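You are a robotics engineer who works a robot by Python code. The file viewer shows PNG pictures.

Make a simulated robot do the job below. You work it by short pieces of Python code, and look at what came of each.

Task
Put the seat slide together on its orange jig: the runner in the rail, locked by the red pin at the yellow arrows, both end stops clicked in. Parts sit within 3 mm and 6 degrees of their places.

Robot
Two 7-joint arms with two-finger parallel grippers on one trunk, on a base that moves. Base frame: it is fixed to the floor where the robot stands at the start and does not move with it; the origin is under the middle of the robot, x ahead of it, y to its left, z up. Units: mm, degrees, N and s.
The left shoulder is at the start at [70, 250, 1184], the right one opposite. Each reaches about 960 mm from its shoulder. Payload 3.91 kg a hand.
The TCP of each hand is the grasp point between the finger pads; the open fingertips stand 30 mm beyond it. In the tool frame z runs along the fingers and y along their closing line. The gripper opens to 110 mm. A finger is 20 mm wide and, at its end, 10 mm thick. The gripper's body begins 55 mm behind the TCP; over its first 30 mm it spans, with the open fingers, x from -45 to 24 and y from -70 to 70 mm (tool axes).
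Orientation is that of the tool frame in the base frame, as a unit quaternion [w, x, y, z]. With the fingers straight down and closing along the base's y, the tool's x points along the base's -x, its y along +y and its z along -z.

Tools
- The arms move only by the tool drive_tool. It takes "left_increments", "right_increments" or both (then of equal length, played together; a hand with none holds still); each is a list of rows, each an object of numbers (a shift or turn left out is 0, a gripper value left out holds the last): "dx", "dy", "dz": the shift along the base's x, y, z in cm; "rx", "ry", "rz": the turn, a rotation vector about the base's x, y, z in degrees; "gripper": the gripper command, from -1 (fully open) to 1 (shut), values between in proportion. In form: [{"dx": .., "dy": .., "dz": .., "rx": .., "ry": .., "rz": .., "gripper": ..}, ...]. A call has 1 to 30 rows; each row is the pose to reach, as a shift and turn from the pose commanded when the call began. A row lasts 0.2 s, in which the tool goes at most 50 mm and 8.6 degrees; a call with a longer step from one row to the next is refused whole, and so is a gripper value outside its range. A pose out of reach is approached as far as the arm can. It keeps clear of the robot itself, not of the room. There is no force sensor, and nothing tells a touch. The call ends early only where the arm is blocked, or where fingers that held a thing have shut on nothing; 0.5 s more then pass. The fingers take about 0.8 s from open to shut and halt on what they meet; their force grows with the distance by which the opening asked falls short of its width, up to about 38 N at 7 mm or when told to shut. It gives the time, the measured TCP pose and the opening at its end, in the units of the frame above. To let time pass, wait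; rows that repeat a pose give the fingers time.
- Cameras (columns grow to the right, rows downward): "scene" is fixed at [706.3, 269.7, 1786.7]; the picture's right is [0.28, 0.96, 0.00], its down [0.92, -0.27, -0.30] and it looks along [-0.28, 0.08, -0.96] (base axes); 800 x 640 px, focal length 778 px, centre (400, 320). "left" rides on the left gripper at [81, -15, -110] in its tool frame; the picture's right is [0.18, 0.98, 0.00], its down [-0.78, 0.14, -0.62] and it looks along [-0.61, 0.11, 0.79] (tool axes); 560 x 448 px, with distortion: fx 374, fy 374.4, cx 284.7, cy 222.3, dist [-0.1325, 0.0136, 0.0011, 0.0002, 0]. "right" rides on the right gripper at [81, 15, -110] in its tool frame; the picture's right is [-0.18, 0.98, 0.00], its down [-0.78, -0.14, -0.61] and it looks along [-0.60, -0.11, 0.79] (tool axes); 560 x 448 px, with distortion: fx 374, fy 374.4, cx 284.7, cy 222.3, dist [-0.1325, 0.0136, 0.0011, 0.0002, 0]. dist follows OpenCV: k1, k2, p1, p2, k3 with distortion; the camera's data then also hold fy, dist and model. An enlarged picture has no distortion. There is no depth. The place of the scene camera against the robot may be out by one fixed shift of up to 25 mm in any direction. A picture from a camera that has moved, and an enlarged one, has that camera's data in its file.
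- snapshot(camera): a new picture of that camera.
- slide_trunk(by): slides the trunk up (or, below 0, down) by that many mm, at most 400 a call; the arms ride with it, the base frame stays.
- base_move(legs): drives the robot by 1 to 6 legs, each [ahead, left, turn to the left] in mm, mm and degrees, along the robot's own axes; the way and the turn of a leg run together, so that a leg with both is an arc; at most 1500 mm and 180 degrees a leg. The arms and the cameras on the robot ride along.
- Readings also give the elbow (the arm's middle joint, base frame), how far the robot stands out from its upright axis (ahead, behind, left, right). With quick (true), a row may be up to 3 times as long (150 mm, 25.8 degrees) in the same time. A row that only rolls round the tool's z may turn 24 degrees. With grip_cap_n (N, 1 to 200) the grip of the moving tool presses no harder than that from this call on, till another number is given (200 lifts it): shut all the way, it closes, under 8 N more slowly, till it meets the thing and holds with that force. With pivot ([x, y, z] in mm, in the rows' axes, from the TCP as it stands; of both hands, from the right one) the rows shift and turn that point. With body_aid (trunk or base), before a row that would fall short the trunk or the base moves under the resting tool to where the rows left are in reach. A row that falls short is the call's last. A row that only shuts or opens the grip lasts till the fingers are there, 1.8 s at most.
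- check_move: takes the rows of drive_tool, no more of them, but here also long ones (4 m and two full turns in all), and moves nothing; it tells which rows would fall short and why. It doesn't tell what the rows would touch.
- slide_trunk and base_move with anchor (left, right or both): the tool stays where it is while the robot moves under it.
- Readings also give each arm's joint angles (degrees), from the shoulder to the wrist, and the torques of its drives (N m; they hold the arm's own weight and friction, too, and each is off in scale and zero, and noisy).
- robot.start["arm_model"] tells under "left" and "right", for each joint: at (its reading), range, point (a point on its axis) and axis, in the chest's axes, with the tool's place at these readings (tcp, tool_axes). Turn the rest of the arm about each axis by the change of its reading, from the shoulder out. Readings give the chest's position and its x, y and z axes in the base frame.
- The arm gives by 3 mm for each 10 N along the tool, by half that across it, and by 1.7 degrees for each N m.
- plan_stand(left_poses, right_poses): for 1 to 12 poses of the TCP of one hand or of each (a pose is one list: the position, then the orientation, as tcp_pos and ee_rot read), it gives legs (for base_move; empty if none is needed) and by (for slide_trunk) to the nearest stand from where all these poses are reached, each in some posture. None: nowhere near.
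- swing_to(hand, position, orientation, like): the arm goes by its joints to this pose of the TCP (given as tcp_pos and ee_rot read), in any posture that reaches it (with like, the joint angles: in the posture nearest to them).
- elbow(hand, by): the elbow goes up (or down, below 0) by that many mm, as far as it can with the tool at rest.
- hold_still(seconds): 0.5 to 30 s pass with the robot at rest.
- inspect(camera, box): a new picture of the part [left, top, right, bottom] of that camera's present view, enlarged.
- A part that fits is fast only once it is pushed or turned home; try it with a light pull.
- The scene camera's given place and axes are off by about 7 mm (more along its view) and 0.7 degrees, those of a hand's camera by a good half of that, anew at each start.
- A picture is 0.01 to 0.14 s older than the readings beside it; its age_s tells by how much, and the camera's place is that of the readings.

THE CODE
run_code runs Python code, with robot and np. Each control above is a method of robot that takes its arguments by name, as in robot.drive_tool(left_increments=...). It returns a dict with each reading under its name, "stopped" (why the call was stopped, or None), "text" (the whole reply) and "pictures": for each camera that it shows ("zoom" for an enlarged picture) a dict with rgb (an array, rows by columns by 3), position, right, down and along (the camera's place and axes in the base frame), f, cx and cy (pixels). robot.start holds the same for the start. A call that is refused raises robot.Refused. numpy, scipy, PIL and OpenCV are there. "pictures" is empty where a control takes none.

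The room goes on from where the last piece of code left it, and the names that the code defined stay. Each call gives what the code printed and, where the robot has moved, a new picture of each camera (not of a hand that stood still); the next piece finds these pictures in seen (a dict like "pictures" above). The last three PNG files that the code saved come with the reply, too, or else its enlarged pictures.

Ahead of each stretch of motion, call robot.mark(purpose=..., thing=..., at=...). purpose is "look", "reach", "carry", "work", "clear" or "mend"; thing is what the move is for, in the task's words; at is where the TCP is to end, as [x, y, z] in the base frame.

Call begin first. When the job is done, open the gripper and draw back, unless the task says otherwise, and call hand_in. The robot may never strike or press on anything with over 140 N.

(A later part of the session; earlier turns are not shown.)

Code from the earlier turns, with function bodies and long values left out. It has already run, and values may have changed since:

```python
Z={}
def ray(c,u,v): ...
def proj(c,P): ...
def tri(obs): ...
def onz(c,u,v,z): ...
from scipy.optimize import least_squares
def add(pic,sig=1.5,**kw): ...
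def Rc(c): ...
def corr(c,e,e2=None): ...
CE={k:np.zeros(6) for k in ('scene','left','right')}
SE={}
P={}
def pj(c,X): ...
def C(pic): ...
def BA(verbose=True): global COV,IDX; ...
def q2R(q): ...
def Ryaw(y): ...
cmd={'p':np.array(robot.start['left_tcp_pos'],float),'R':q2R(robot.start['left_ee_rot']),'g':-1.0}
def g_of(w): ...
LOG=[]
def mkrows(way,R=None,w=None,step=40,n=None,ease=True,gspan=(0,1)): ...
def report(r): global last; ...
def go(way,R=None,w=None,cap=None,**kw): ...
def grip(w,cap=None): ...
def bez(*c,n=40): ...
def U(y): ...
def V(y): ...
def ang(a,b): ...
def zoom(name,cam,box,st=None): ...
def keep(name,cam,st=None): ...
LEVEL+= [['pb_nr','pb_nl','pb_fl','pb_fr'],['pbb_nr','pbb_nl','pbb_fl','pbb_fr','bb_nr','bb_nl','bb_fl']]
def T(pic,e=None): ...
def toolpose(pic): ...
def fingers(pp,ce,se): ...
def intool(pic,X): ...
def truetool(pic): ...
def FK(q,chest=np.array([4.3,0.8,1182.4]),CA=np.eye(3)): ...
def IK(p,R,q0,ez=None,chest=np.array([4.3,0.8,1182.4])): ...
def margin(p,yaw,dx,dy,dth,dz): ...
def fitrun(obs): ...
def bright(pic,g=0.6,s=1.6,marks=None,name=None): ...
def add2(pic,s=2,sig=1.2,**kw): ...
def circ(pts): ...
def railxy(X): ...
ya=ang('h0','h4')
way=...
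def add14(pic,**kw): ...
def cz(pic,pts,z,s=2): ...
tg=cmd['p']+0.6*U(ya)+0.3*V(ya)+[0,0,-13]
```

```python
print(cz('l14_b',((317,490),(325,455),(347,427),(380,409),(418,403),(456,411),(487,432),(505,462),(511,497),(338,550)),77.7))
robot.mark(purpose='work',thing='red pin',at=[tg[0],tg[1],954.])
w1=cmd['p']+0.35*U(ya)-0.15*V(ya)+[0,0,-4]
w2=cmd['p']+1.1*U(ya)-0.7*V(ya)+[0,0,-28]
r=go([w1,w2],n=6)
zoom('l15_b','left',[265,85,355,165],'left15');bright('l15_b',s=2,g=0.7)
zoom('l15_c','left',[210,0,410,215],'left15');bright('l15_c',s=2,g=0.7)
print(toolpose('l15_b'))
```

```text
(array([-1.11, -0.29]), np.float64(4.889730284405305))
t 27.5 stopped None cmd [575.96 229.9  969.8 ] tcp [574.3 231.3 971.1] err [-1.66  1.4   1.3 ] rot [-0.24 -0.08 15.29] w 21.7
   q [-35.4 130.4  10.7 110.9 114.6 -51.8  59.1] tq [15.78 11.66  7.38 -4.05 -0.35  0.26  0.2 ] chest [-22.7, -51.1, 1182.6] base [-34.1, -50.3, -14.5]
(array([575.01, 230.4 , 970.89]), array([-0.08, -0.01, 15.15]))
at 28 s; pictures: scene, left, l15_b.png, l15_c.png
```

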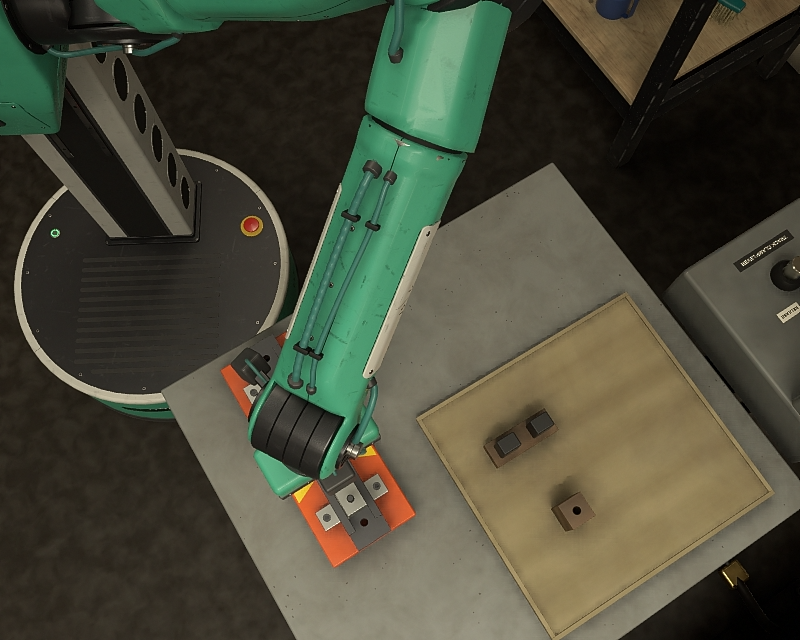

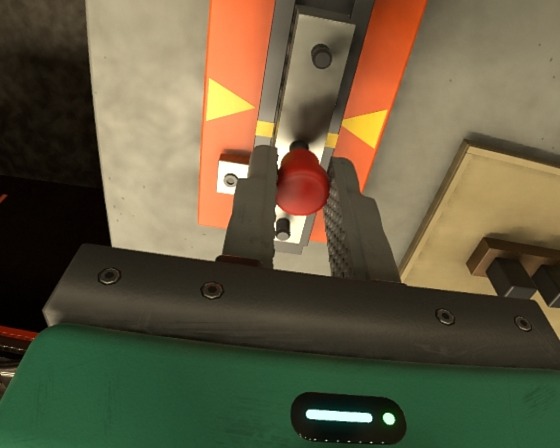

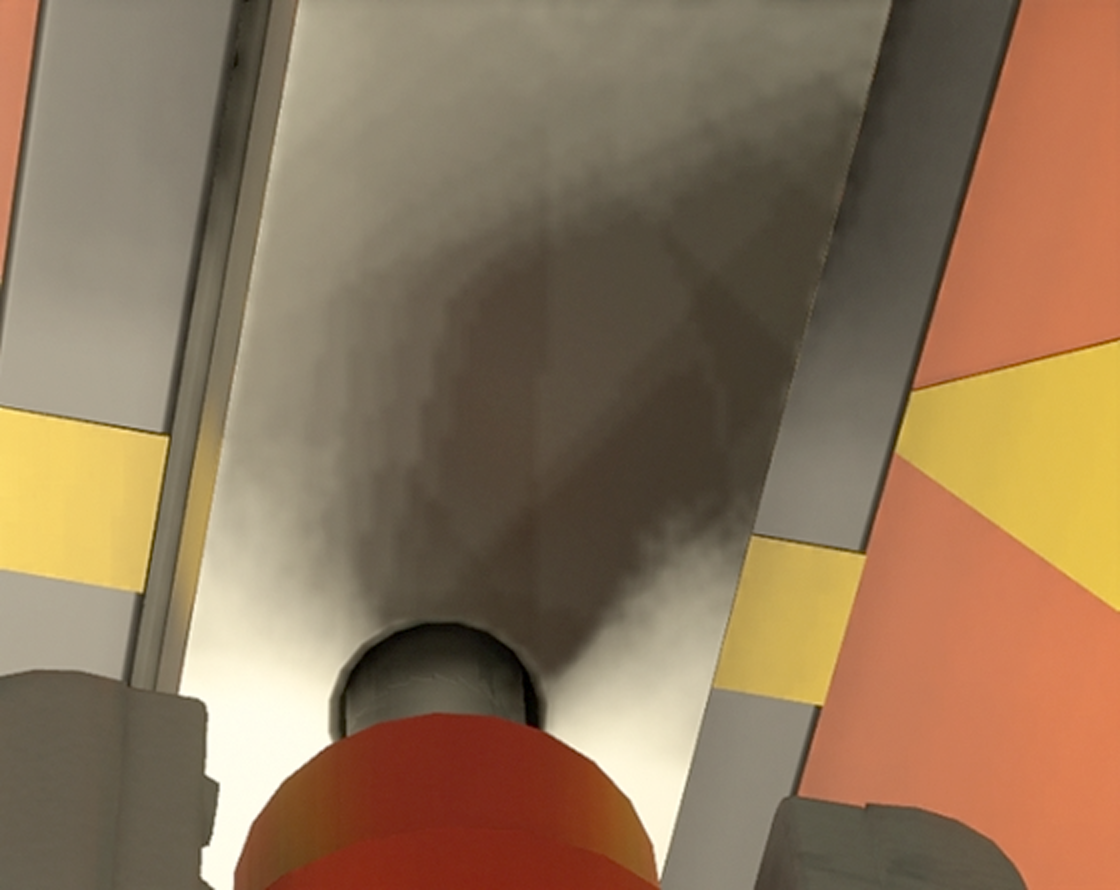

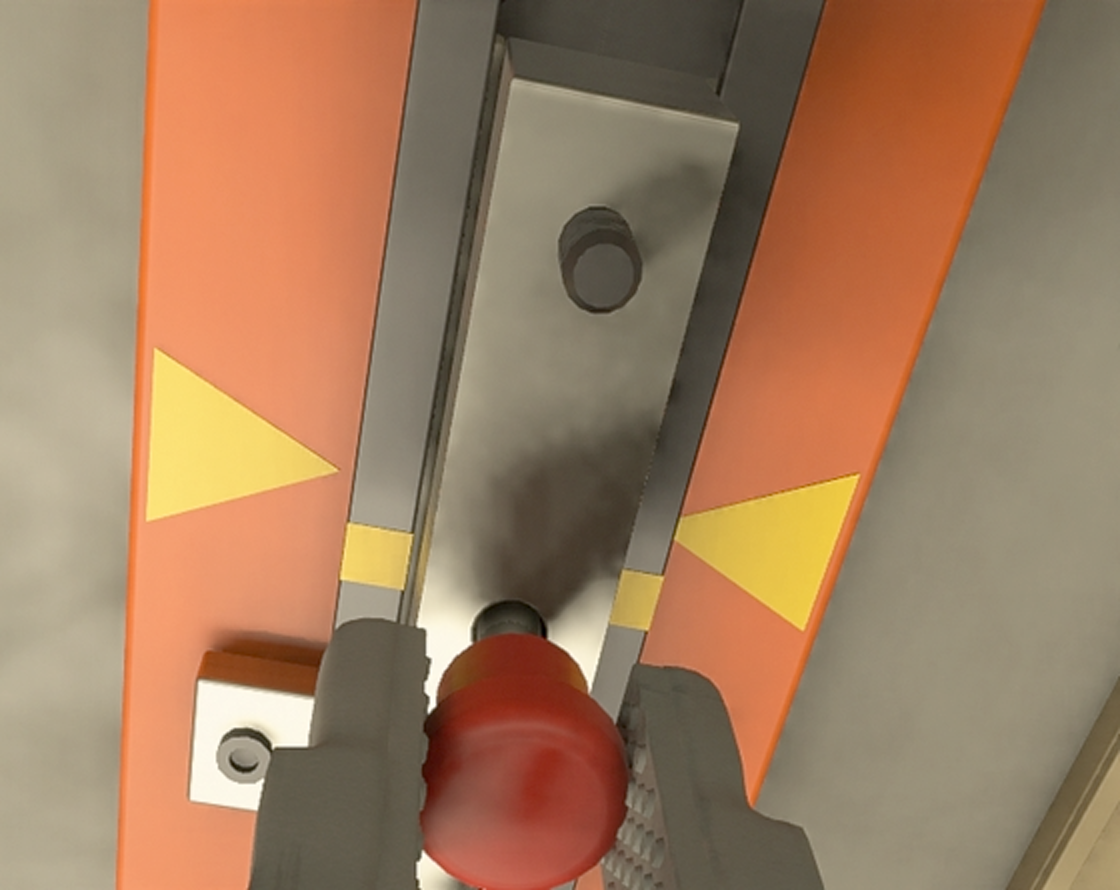

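```python
tg=cmd['p']-0.2*V(ya);tg[2]=953.0
robot.mark(purpose='work',thing='red pin',at=tg.tolist())
r=go([tg],n=5)
zoom('l16_a','left',[215,90,395,260],'left16');bright('l16_a',s=2,g=0.7)
zoom('l16_c','left',[210,0,410,215],'left16');bright('l16_c',s=2,g=0.7)
print(toolpose('l16_a'))
```

```text
t 28.7 stopped None cmd [576.02 229.7  953.  ] tcp [576.3 230.5 956.3] err [0.28 0.8  3.3 ] rot [-0.26 -0.2  15.29] w 21.7
   q [-37.8 130.7  10.9 110.6 113.4 -49.9  59.9] tq [13.4  10.71  6.26 -2.45  0.06  0.27  0.1 ] chest [-22.9, -51.1, 1182.7] base [-34.0, -50.3, -14.5]
(array([576.25, 229.3 , 955.61]), array([-0.2 , -0.12, 15.2 ]))
at 29 s; pictures: scene, left, l16_a.png, l16_c.png
```

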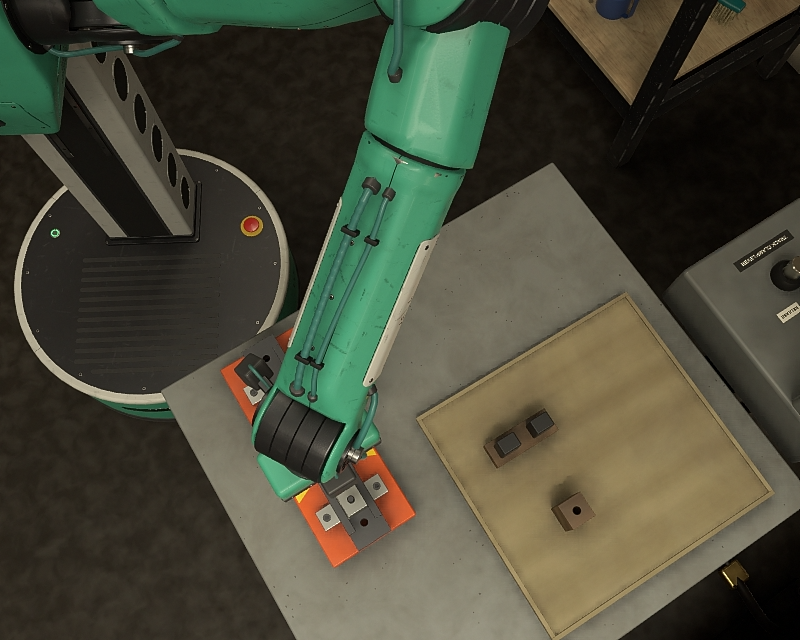

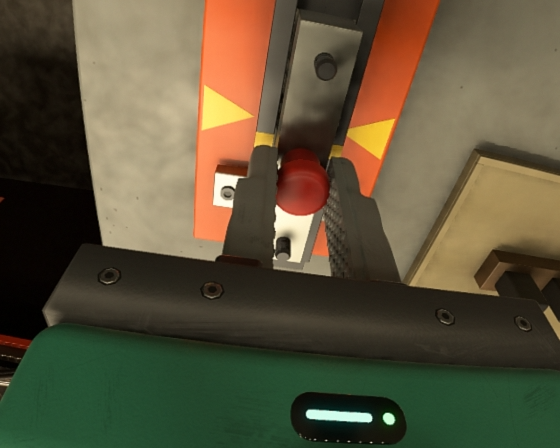

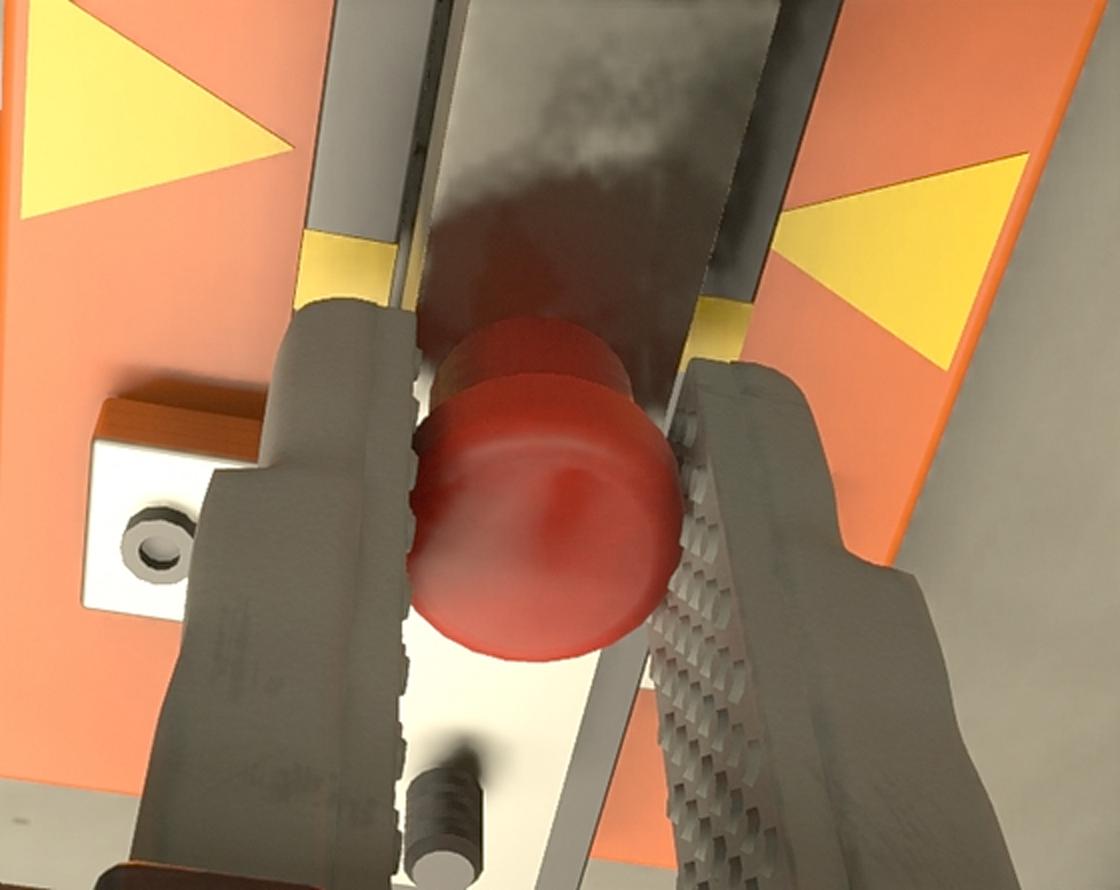

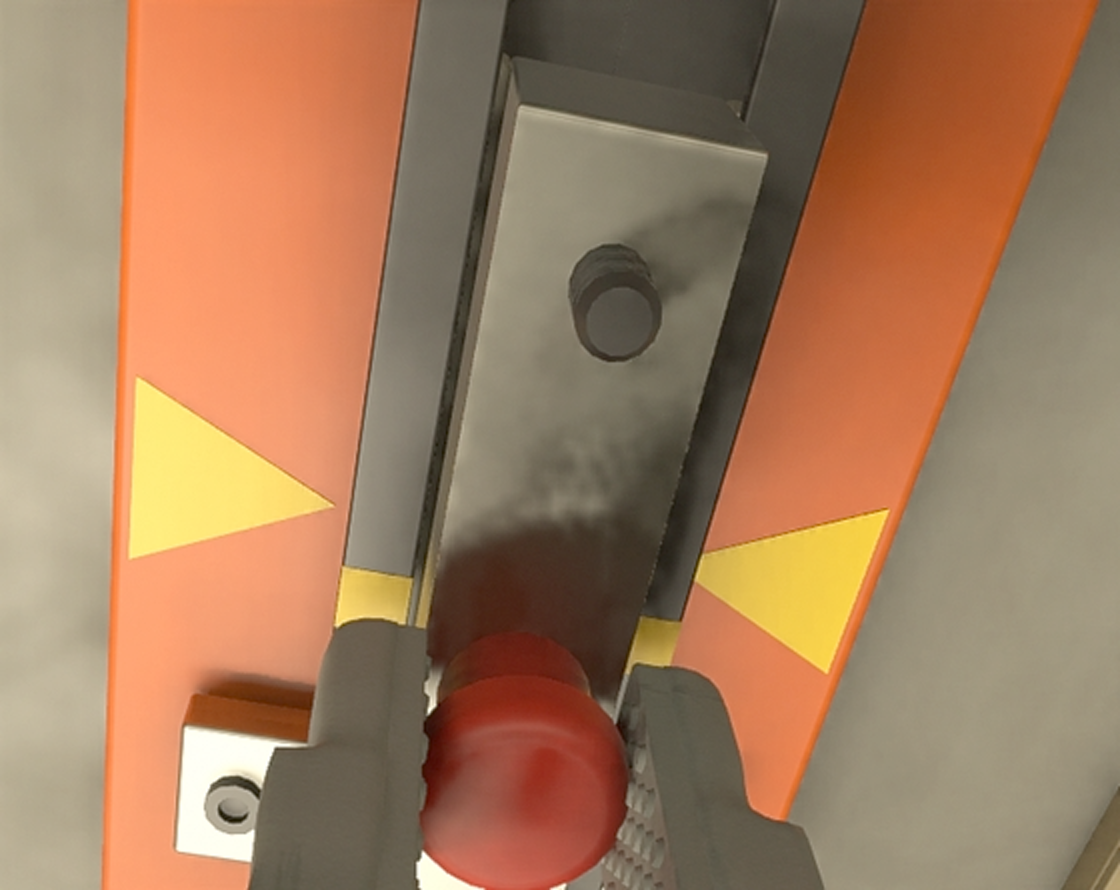

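```python
def pnp(obs,s=2):
    # pose of tool from known points; obs: list of (pic,name,u,v)
    pic0=obs[0][0]
    def f(x):
        r=[(pj(corr(Z[p],CE['left'],x),P[n])-[(u+.5)/s-.5,(v+.5)/s-.5])/0.6 for p,n,u,v in obs]
        return np.concatenate(r+[x/[1,1,1,.1,.1,.1]])
    so=least_squares(f,np.zeros(6));SE[Z[pic0]['st']]=so.x
    return truetool(pic0),round(so.cost,2)
print(pnp([('l16_c','arr_r',336,506),('l16_c','arr_rn',136,376),('l16_c','arr_rf',129,559),('l16_c','arr_ln',889,508),('l16_c','arr_lf',827,674),('l16_a','bolt_fr',159,551)]))
print('h3',intool('l16_c',P['h3']),'runner top',intool('l16_c',P['q_hole']))
for u,v in ((519,103),(768,153)): print(railxy(onz(C('l16_c'),u/2-.25,v/2-.25,920.22)))
tg=cmd['p'].copy();tg[2]=946.0
robot.mark(purpose='work',thing='red pin',at=tg.tolist())
r=go([tg],n=3)
zoom('l17_a','left',[215,90,395,260],'left17');bright('l17_a',s=2,g=0.7)
zoom('l17_c','left',[210,0,410,215],'left17');bright('l17_c',s=2,g=0.7)
print(toolpose('l17_a'))
```

```text
((array([575.7 , 230.18, 954.94]), array([-0.16, -0.08, 15.21])), np.float64(2.25))
h3 [ 0.95 -0.31 64.43] runner top [ 1.73  0.29 34.72]
[-59.22 -11.04  29.71]
[-59.21  12.33  29.71]
t 29.4 stopped None cmd [576.02 229.7  946.  ] tcp [576.2 230.3 956.1] err [ 0.18  0.6  10.1 ] rot [-0.06 -0.45 15.29] w 21.7
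   q [-38.2 130.7  11.  110.4 113.3 -49.7  59.8] tq [ 7.8   7.88  2.56 -2.86 -0.48  0.69  0.14] chest [-24.6, -50.9, 1181.9] base [-34.1, -50.2, -14.5]
(array([575.86, 229.38, 955.39]), array([-0.19, -0.38, 15.14]))
at 29 s; pictures: scene, l17_a.png, l17_c.png
```

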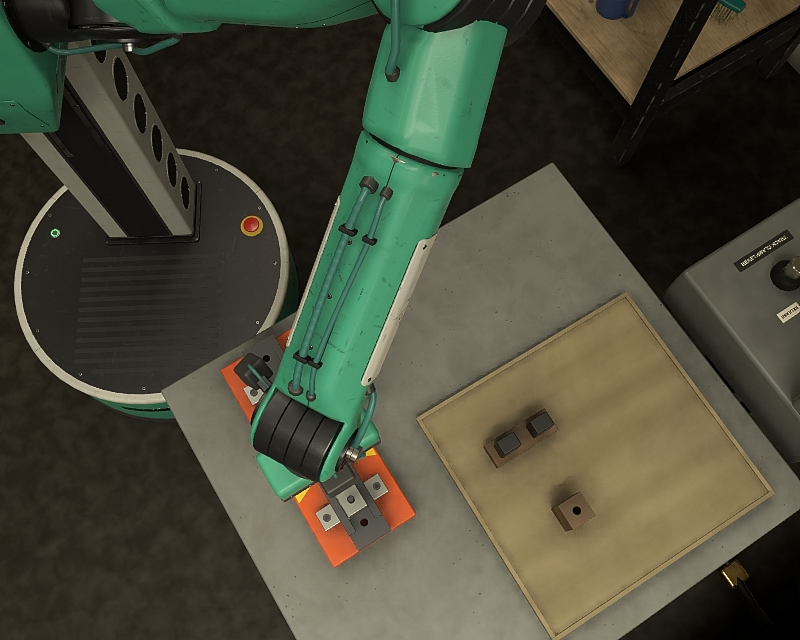

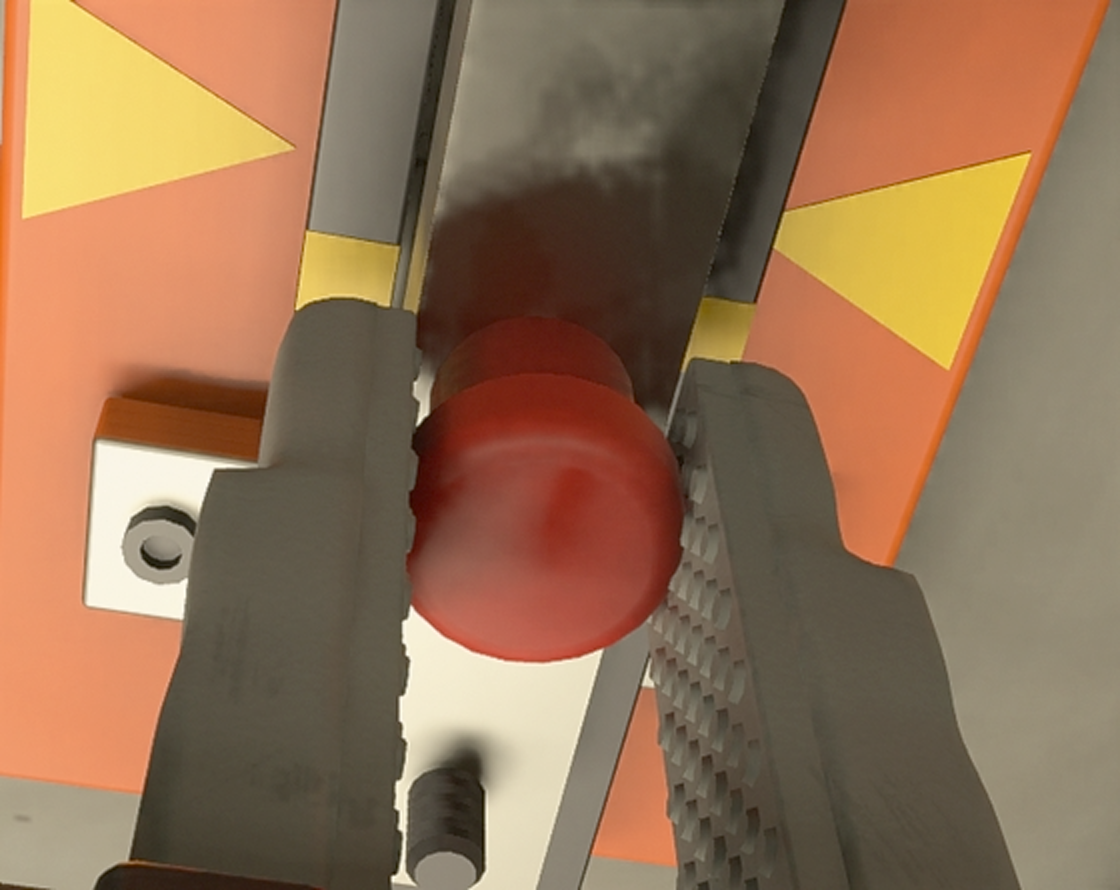

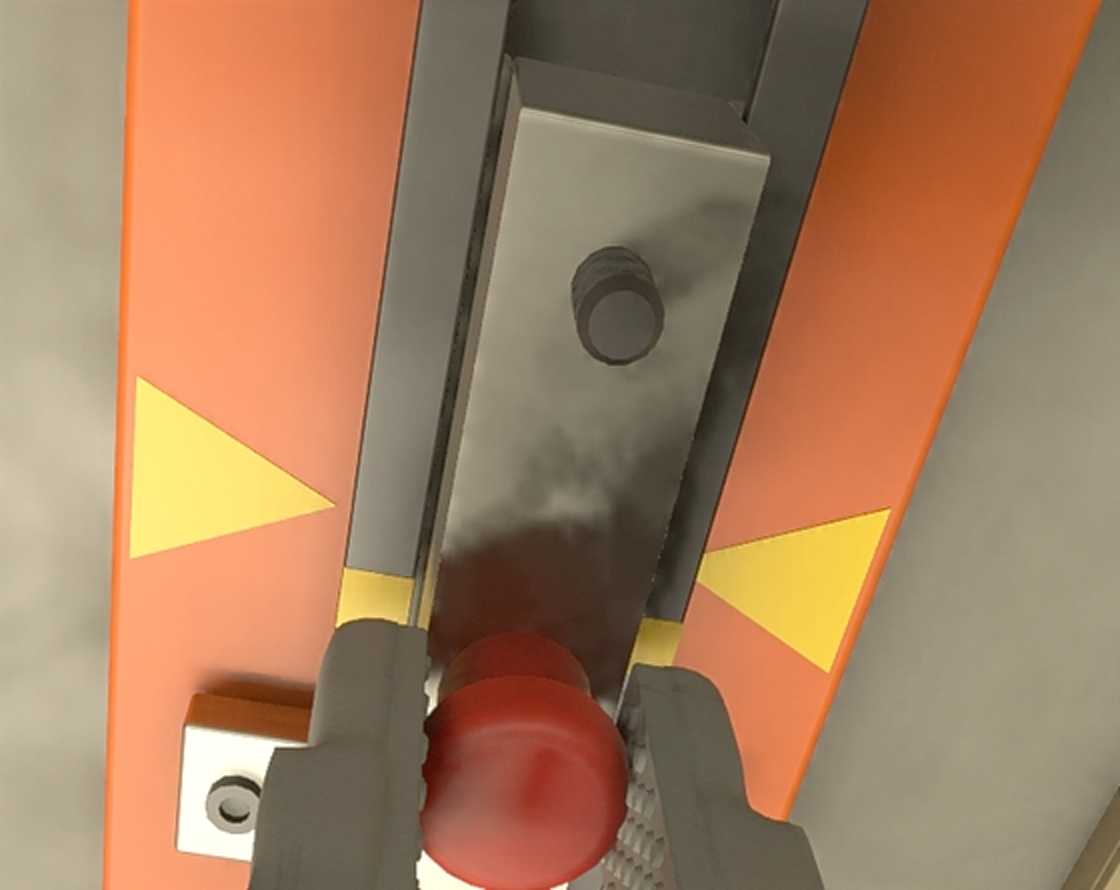

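```python
tg=cmd['p']-0.4*U(ya);tg[2]=957.5
robot.mark(purpose='work',thing='red pin',at=tg.tolist())
r=go([tg],n=3)
zoom('l18_c','left',[210,0,410,215],'left18');bright('l18_c',s=2,g=0.7)
print(toolpose('l18_c'))
```

```text
t 30.6 stopped None cmd [575.63 229.6  957.5 ] tcp [575.6 229.5 959.1] err [-0.03 -0.1   1.6 ] rot [-0.14 -0.21 15.29] w 21.7
   q [-37.3 131.   10.5 110.7 114.  -49.8  59.5] tq [15.77 10.48  7.53 -3.88 -0.04 -0.06  0.14] chest [-22.3, -50.5, 1182.9] base [-34.0, -50.3, -14.5]
(array([576.29, 230.13, 958.39]), array([-0.25, -0.11, 15.14]))
at 31 s; pictures: scene, left, l18_c.png
```

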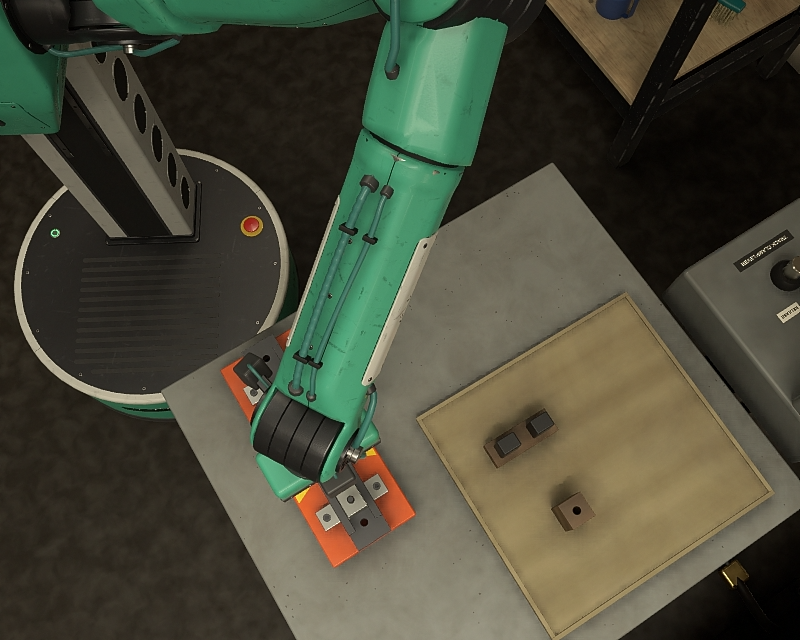

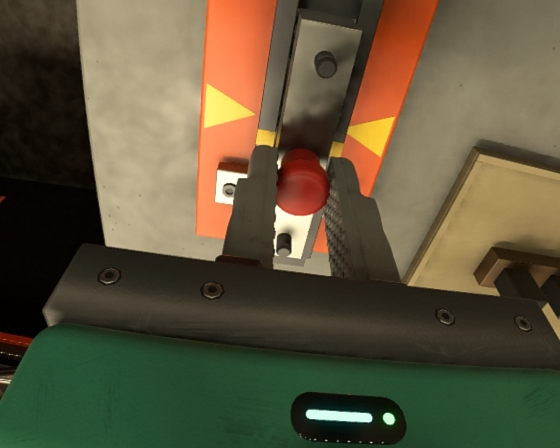

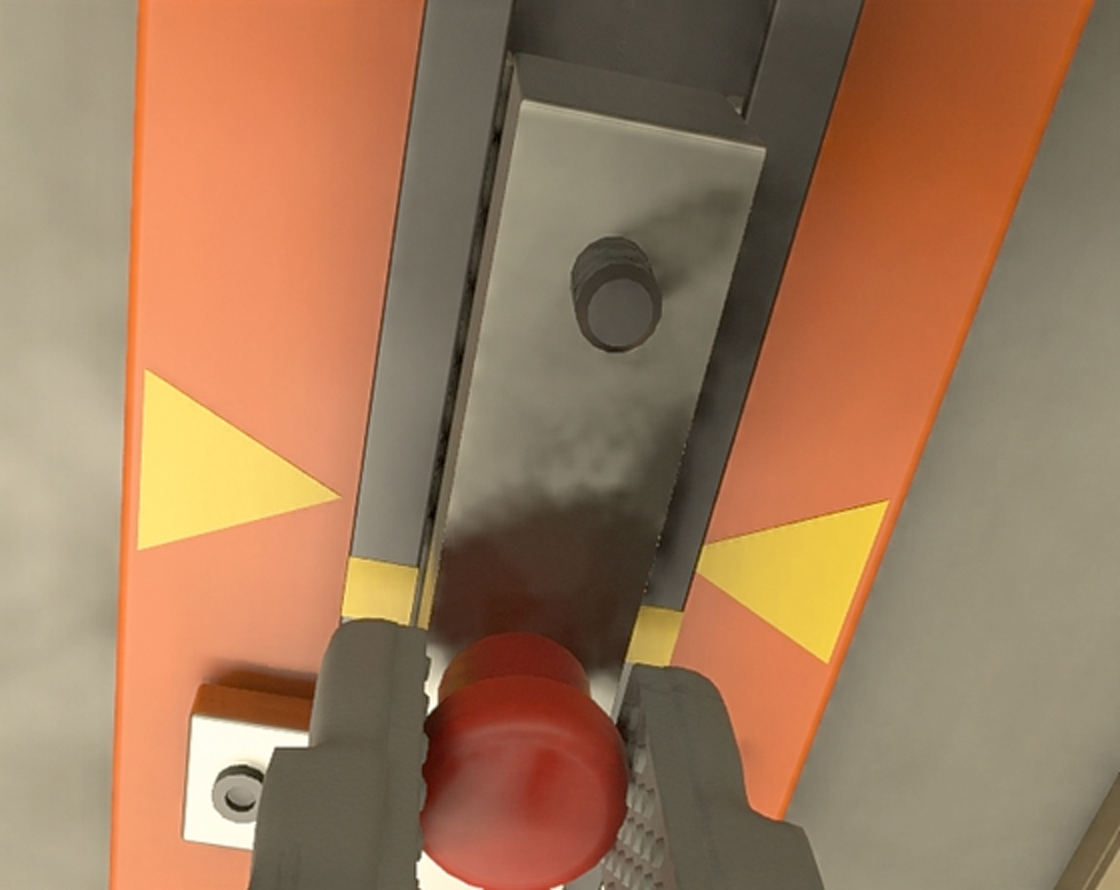

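```python
def force(i,j):
    # estimate force on the tool from the torque change between two log entries
    q=LOG[j][6];b=last['chest axes'];p,R,pts,axs=FK(q,np.array(last['chest position']),np.array(b).T)
    J=np.array([np.cross(axs[k],(p+R@[0,0,30]-pts[k])/1000) for k in range(7)])
    return -np.linalg.lstsq(J,LOG[j][5]-LOG[i][5],rcond=None)[0]
print('earlier press',force(-1,-2),force(-1,-3))
p0=cmd['p'].copy()
robot.mark(purpose='work',thing='red pin',at=[p0[0],p0[1],955.])
zs=[963,968,968,962,956,950,944,940,938]
r=robot.drive_tool(left_increments=[dict(dz=(z-p0[2])/10) for z in zs]);cmd['p'][2]=zs[-1];report(r)
print('force',force(-2,-1))
zoom('l19_c','left',[210,0,410,215],'left19');bright('l19_c',s=2,g=0.7)
print(toolpose('l19_c'))
```

```text
earlier press [-3.6  -0.31 20.42] [0.76 1.39 5.09]
t 32.6 stopped None cmd [575.63 229.6  938.  ] tcp [575.3 229.8 952. ] err [-0.33  0.2  14.  ] rot [-0.17 -0.44 15.17] w 22.1
   q [-39.  131.1  11.  110.  113.3 -49.2  59.8] tq [3.09 7.11 0.53 0.05 0.   0.82 0.11] chest [-25.3, -50.4, 1183.3] base [-34.1, -50.2, -14.5]
force [-1.32  2.22 30.  ]
(array([575.56, 229.9 , 952.02]), array([ 0.  , -0.29, 15.22]))
at 33 s; pictures: scene, left, l19_c.png
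```

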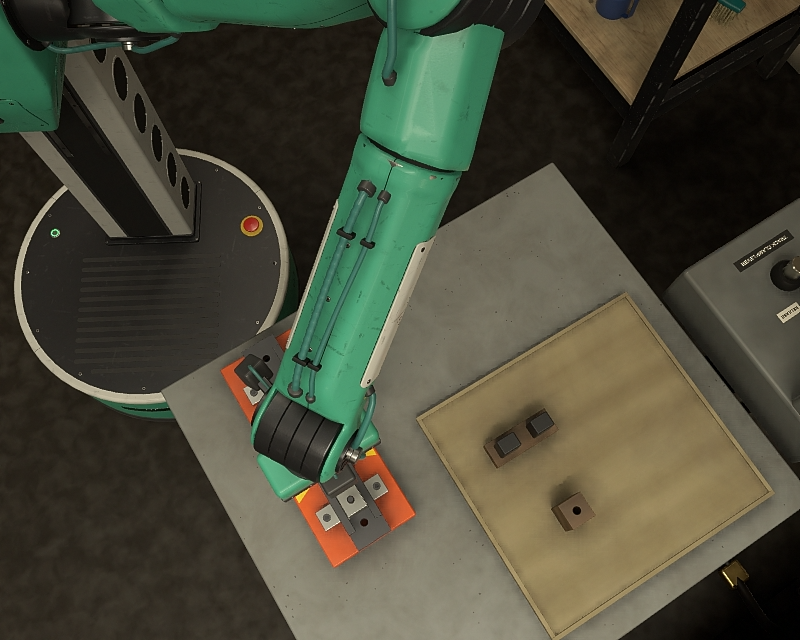

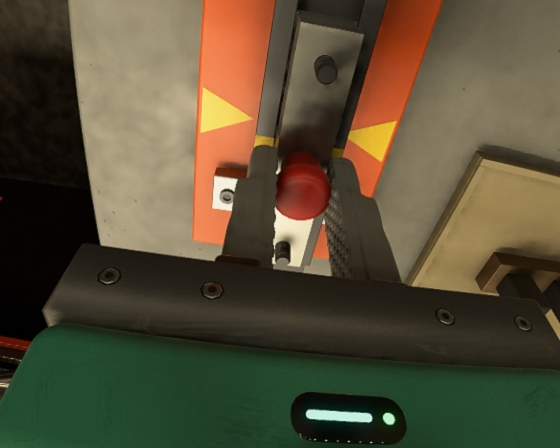

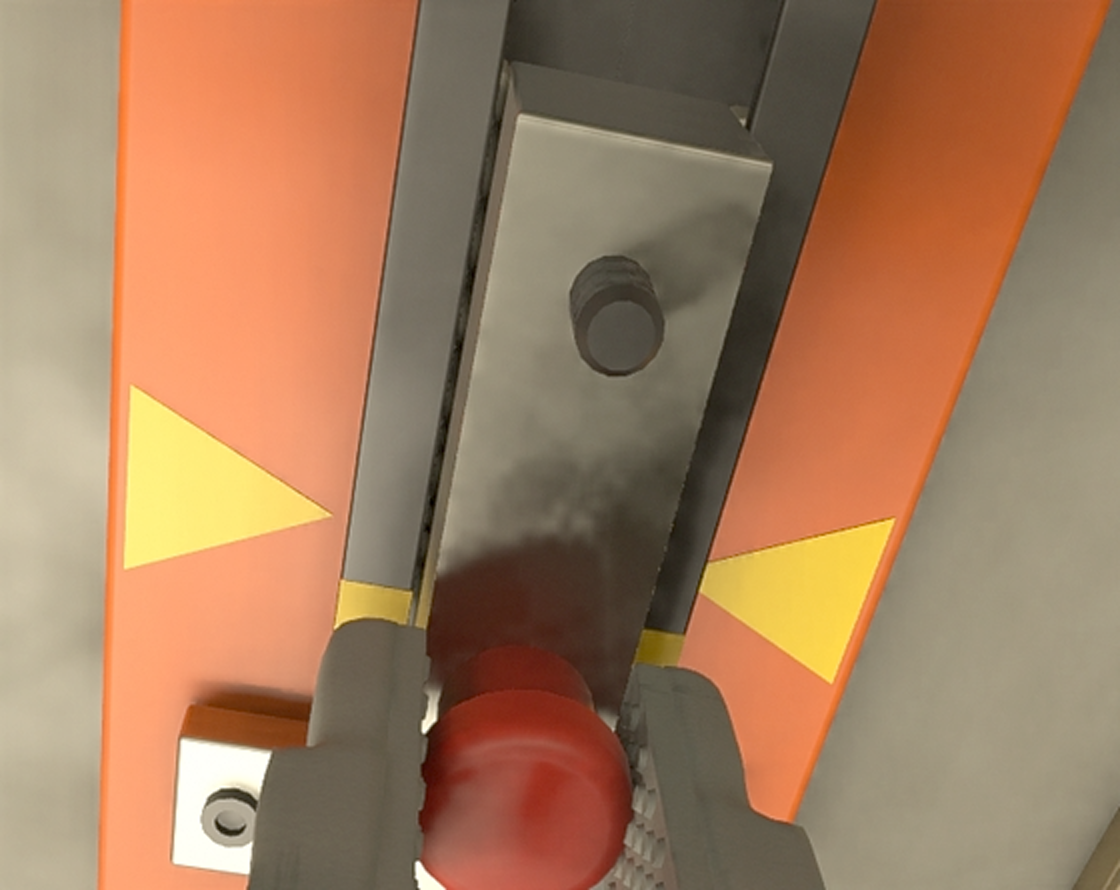

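```python
tg=cmd['p'].copy();tg[2]=953.8
robot.mark(purpose='work',thing='red pin',at=tg.tolist())
r=go([tg],n=3)
print('force',force(-3,-1))
zoom('l20_c','left',[210,0,410,215],'left20');bright('l20_c',s=2,g=0.7)
print(toolpose('l20_c'))
```

```text
t 34.1 stopped None cmd [575.63 229.6  953.8 ] tcp [574.8 230.3 956.5] err [-0.83  0.7   2.7 ] rot [-0.13 -0.1  15.29] w 21.6
   q [-37.7 130.6  10.7 110.7 113.4 -49.7  59.8] tq [15.54 10.28  5.52 -3.06 -0.37 -0.64  0.15] chest [-23.2, -52.3, 1182.8] base [-34.0, -50.3, -14.5]
force [ 3.39 -3.58 -1.42]
(array([574.64, 230.7 , 955.04]), array([-0.28, -0.22, 15.27]))
at 34 s; pictures: scene, left, l20_c.png
```

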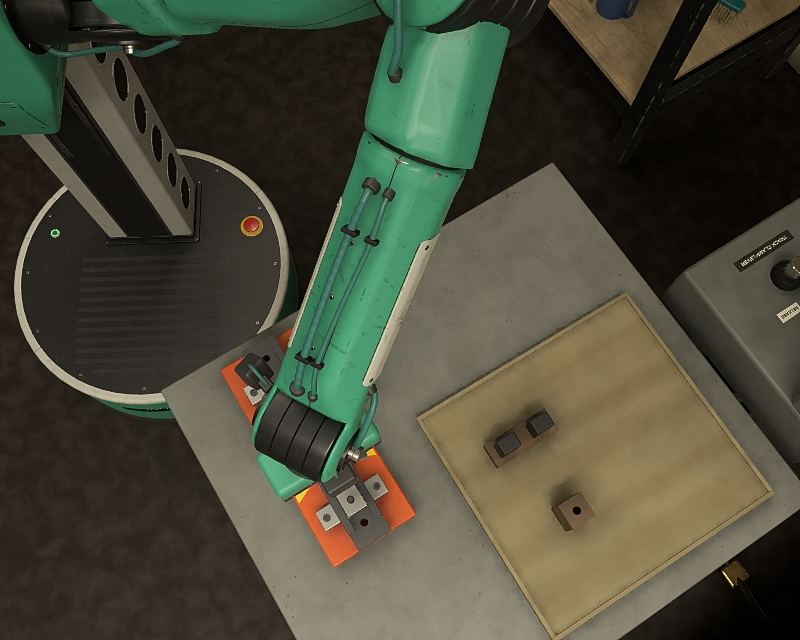

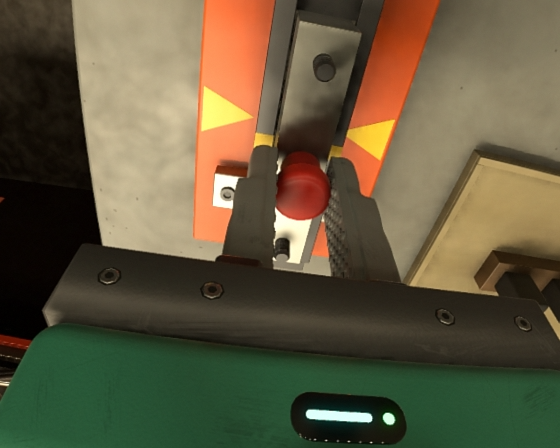

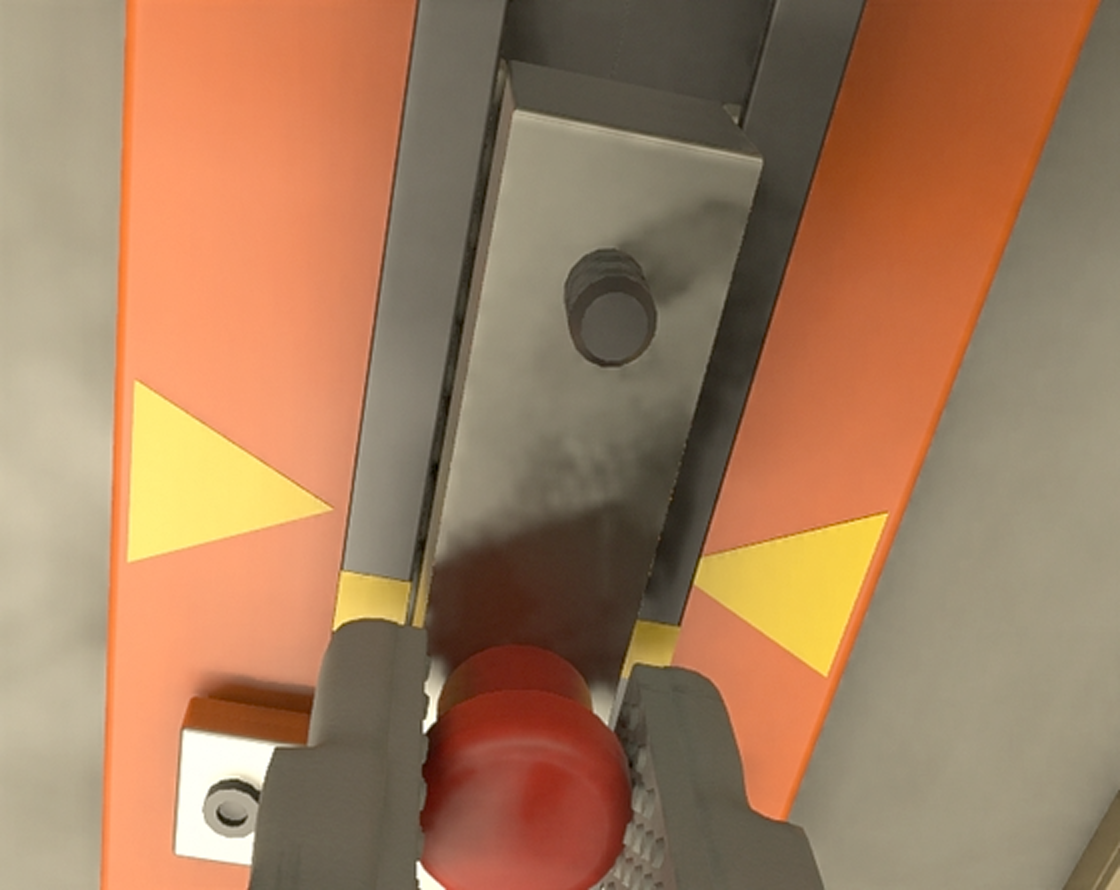

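```python
c=C('s_stop')
def edgeang(c,a,b,z): d=onz(c,*b,z)-onz(c,*a,z); return np.degrees(np.arctan2(d[1],d[0]))
print('A',edgeang(c,(201,344),(304,280),912)-90,edgeang(c,(321,283),(373,364),912),'B',edgeang(c,(444,193),(545,132),912)-90,edgeang(c,(558,135),(612,214),912))
print(P['sA'],P['sB'],P['b_nl'],ang('b_nr','b_nl')-90)
tg=cmd['p'].copy();tg[2]=949.8
robot.mark(purpose='work',thing='red pin',at=tg.tolist())
r=go([tg],n=2)
robot.mark(purpose='clear',thing='red pin',at=(cmd['p']+[0,0,35]).tolist())
r=grip(36)
tg=P['sA'].copy();tg[2]=927.3
ys=14.3
way=bez(cmd['p']+[0,0,75],cmd['p']+[3,15,70],tg+[-3,-15,80],tg+[0,0,80],tg)
rows,_,_=mkrows(way,Ryaw(ys),w=35,step=36);ck=robot.check_move(left_increments=rows)['text'];print(ck,len(rows))
print(np.array([[x['dx'],x['dy'],x['dz']] for x in rows])*10+cmd['p'])
```

```text
A 14.23821220169522 13.714152376800255 B 13.542775174959473 14.681535611855333
[610.76 429.06 913.05] [599.69 472.69 913.07] [580.65 488.28 881.03] 14.209560050369802
t 34.8 stopped None cmd [575.63 229.6  949.8 ] tcp [575.5 232.1 951.7] err [-0.13  2.5   1.9 ] rot [-0.11  0.02 15.29] w 21.6
   q [-38.3 130.6  10.8 110.6 113.3 -49.5  59.8] tq [14.13  9.52  5.68 -4.04 -0.52 -0.21  0.09] chest [-23.6, -51.2, 1183.0] base [-34.1, -50.3, -14.5]
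t 35.6 stopped None cmd [575.63 229.6  949.8 ] tcp [575.  231.6 951.3] err [-0.63  2.    1.5 ] rot [-0.23  0.03 15.29] w 35.8
   q [-38.4 130.5  10.7 110.5 113.3 -49.4  59.7] tq [15.92 10.99  6.72 -3.12 -0.14  0.    0.2 ] chest [-23.3, -50.7, 1182.9] base [-34.0, -50.2, -14.5]
every row is in reach 11
[[ 575.75  230.24  967.58]
 [ 576.64  235.12  987.43]
 [ 579.86  253.24 1003.93]
 [ 584.99  282.45 1010.18]
 [ 590.91  316.25 1010.52]
 [ 597.04  351.32 1006.96]
 [ 602.81  384.28  999.4 ]
 [ 607.5   410.91  985.83]
 [ 609.99  424.86  965.28]
 [ 610.66  428.54  945.09]
 [ 610.76  429.06  927.3 ]]
at 36 s; pictures: scene, left
```

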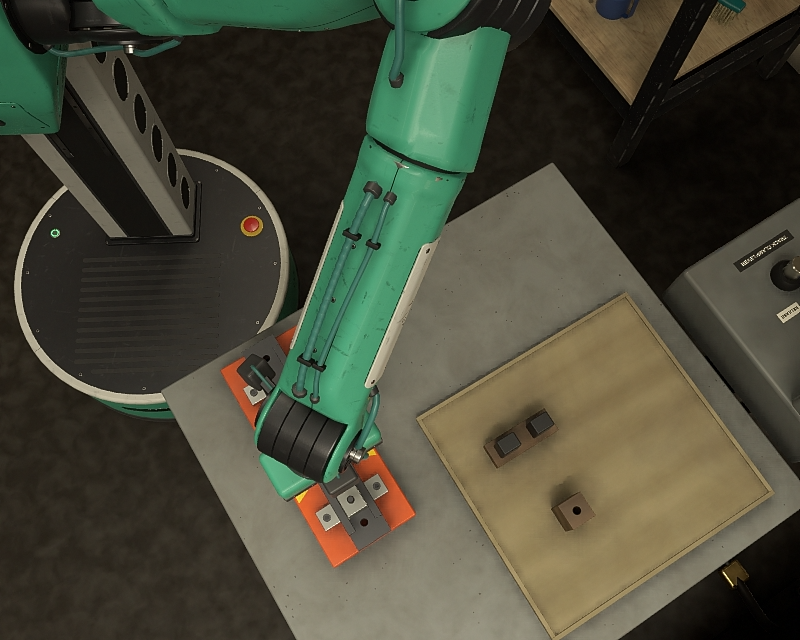

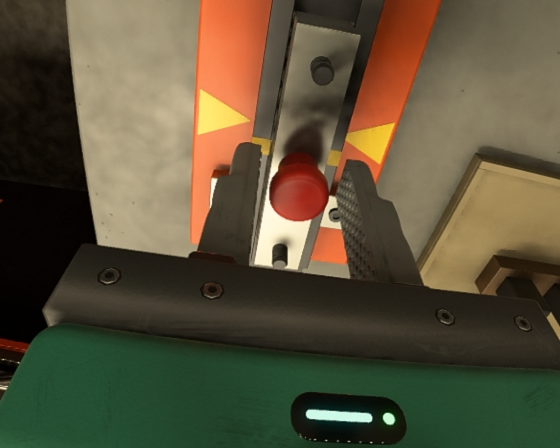

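```python
def arc(tg,up0,up1,h0,h1):
    sv=cmd['p'];a=sv+[0,0,up0];b=tg+[0,0,up1];cmd['p']=a
    d=(b-a)*[1,1,0]
    w=[a]+bez(a+[0,0,h0],a+0.12*d+[0,0,h0],b-0.12*d+[0,0,h1],b+[0,0,h1],b)+([tg] if up1>0 else []);cmd['p']=sv;return w
way=arc(tg,18,22,40,55)
robot.mark(purpose='reach',thing='end stop',at=tg.tolist())
r=go(way,Ryaw(ys),step=34)
zoom('l21_a','left',[215,90,425,260],'left21');bright('l21_a',s=2,g=0.6)
zoom('s21','scene',[265,405,395,535]);bright('s21',s=1.4,g=0.8)
print(toolpose('l21_a'))
```

```text
t 38.7 stopped None cmd [610.76 429.06 927.3 ] tcp [610.9 428.6 927.4] err [ 0.14 -0.46  0.1 ] rot [ 0.    0.   14.36] w 35.8
   q [-32.1 113.7   1.1  91.5 112.5 -58.2  31.1] tq [12.13 17.65  8.51 -4.06 -0.01 -0.12  0.13] chest [-22.5, -50.3, 1181.3] base [-34.1, -50.2, -14.5]
(array([610.6 , 428.41, 927.74]), array([-0.06,  0.04, 14.22]))
at 39 s; pictures: scene, left, l21_a.png, s21.png
```

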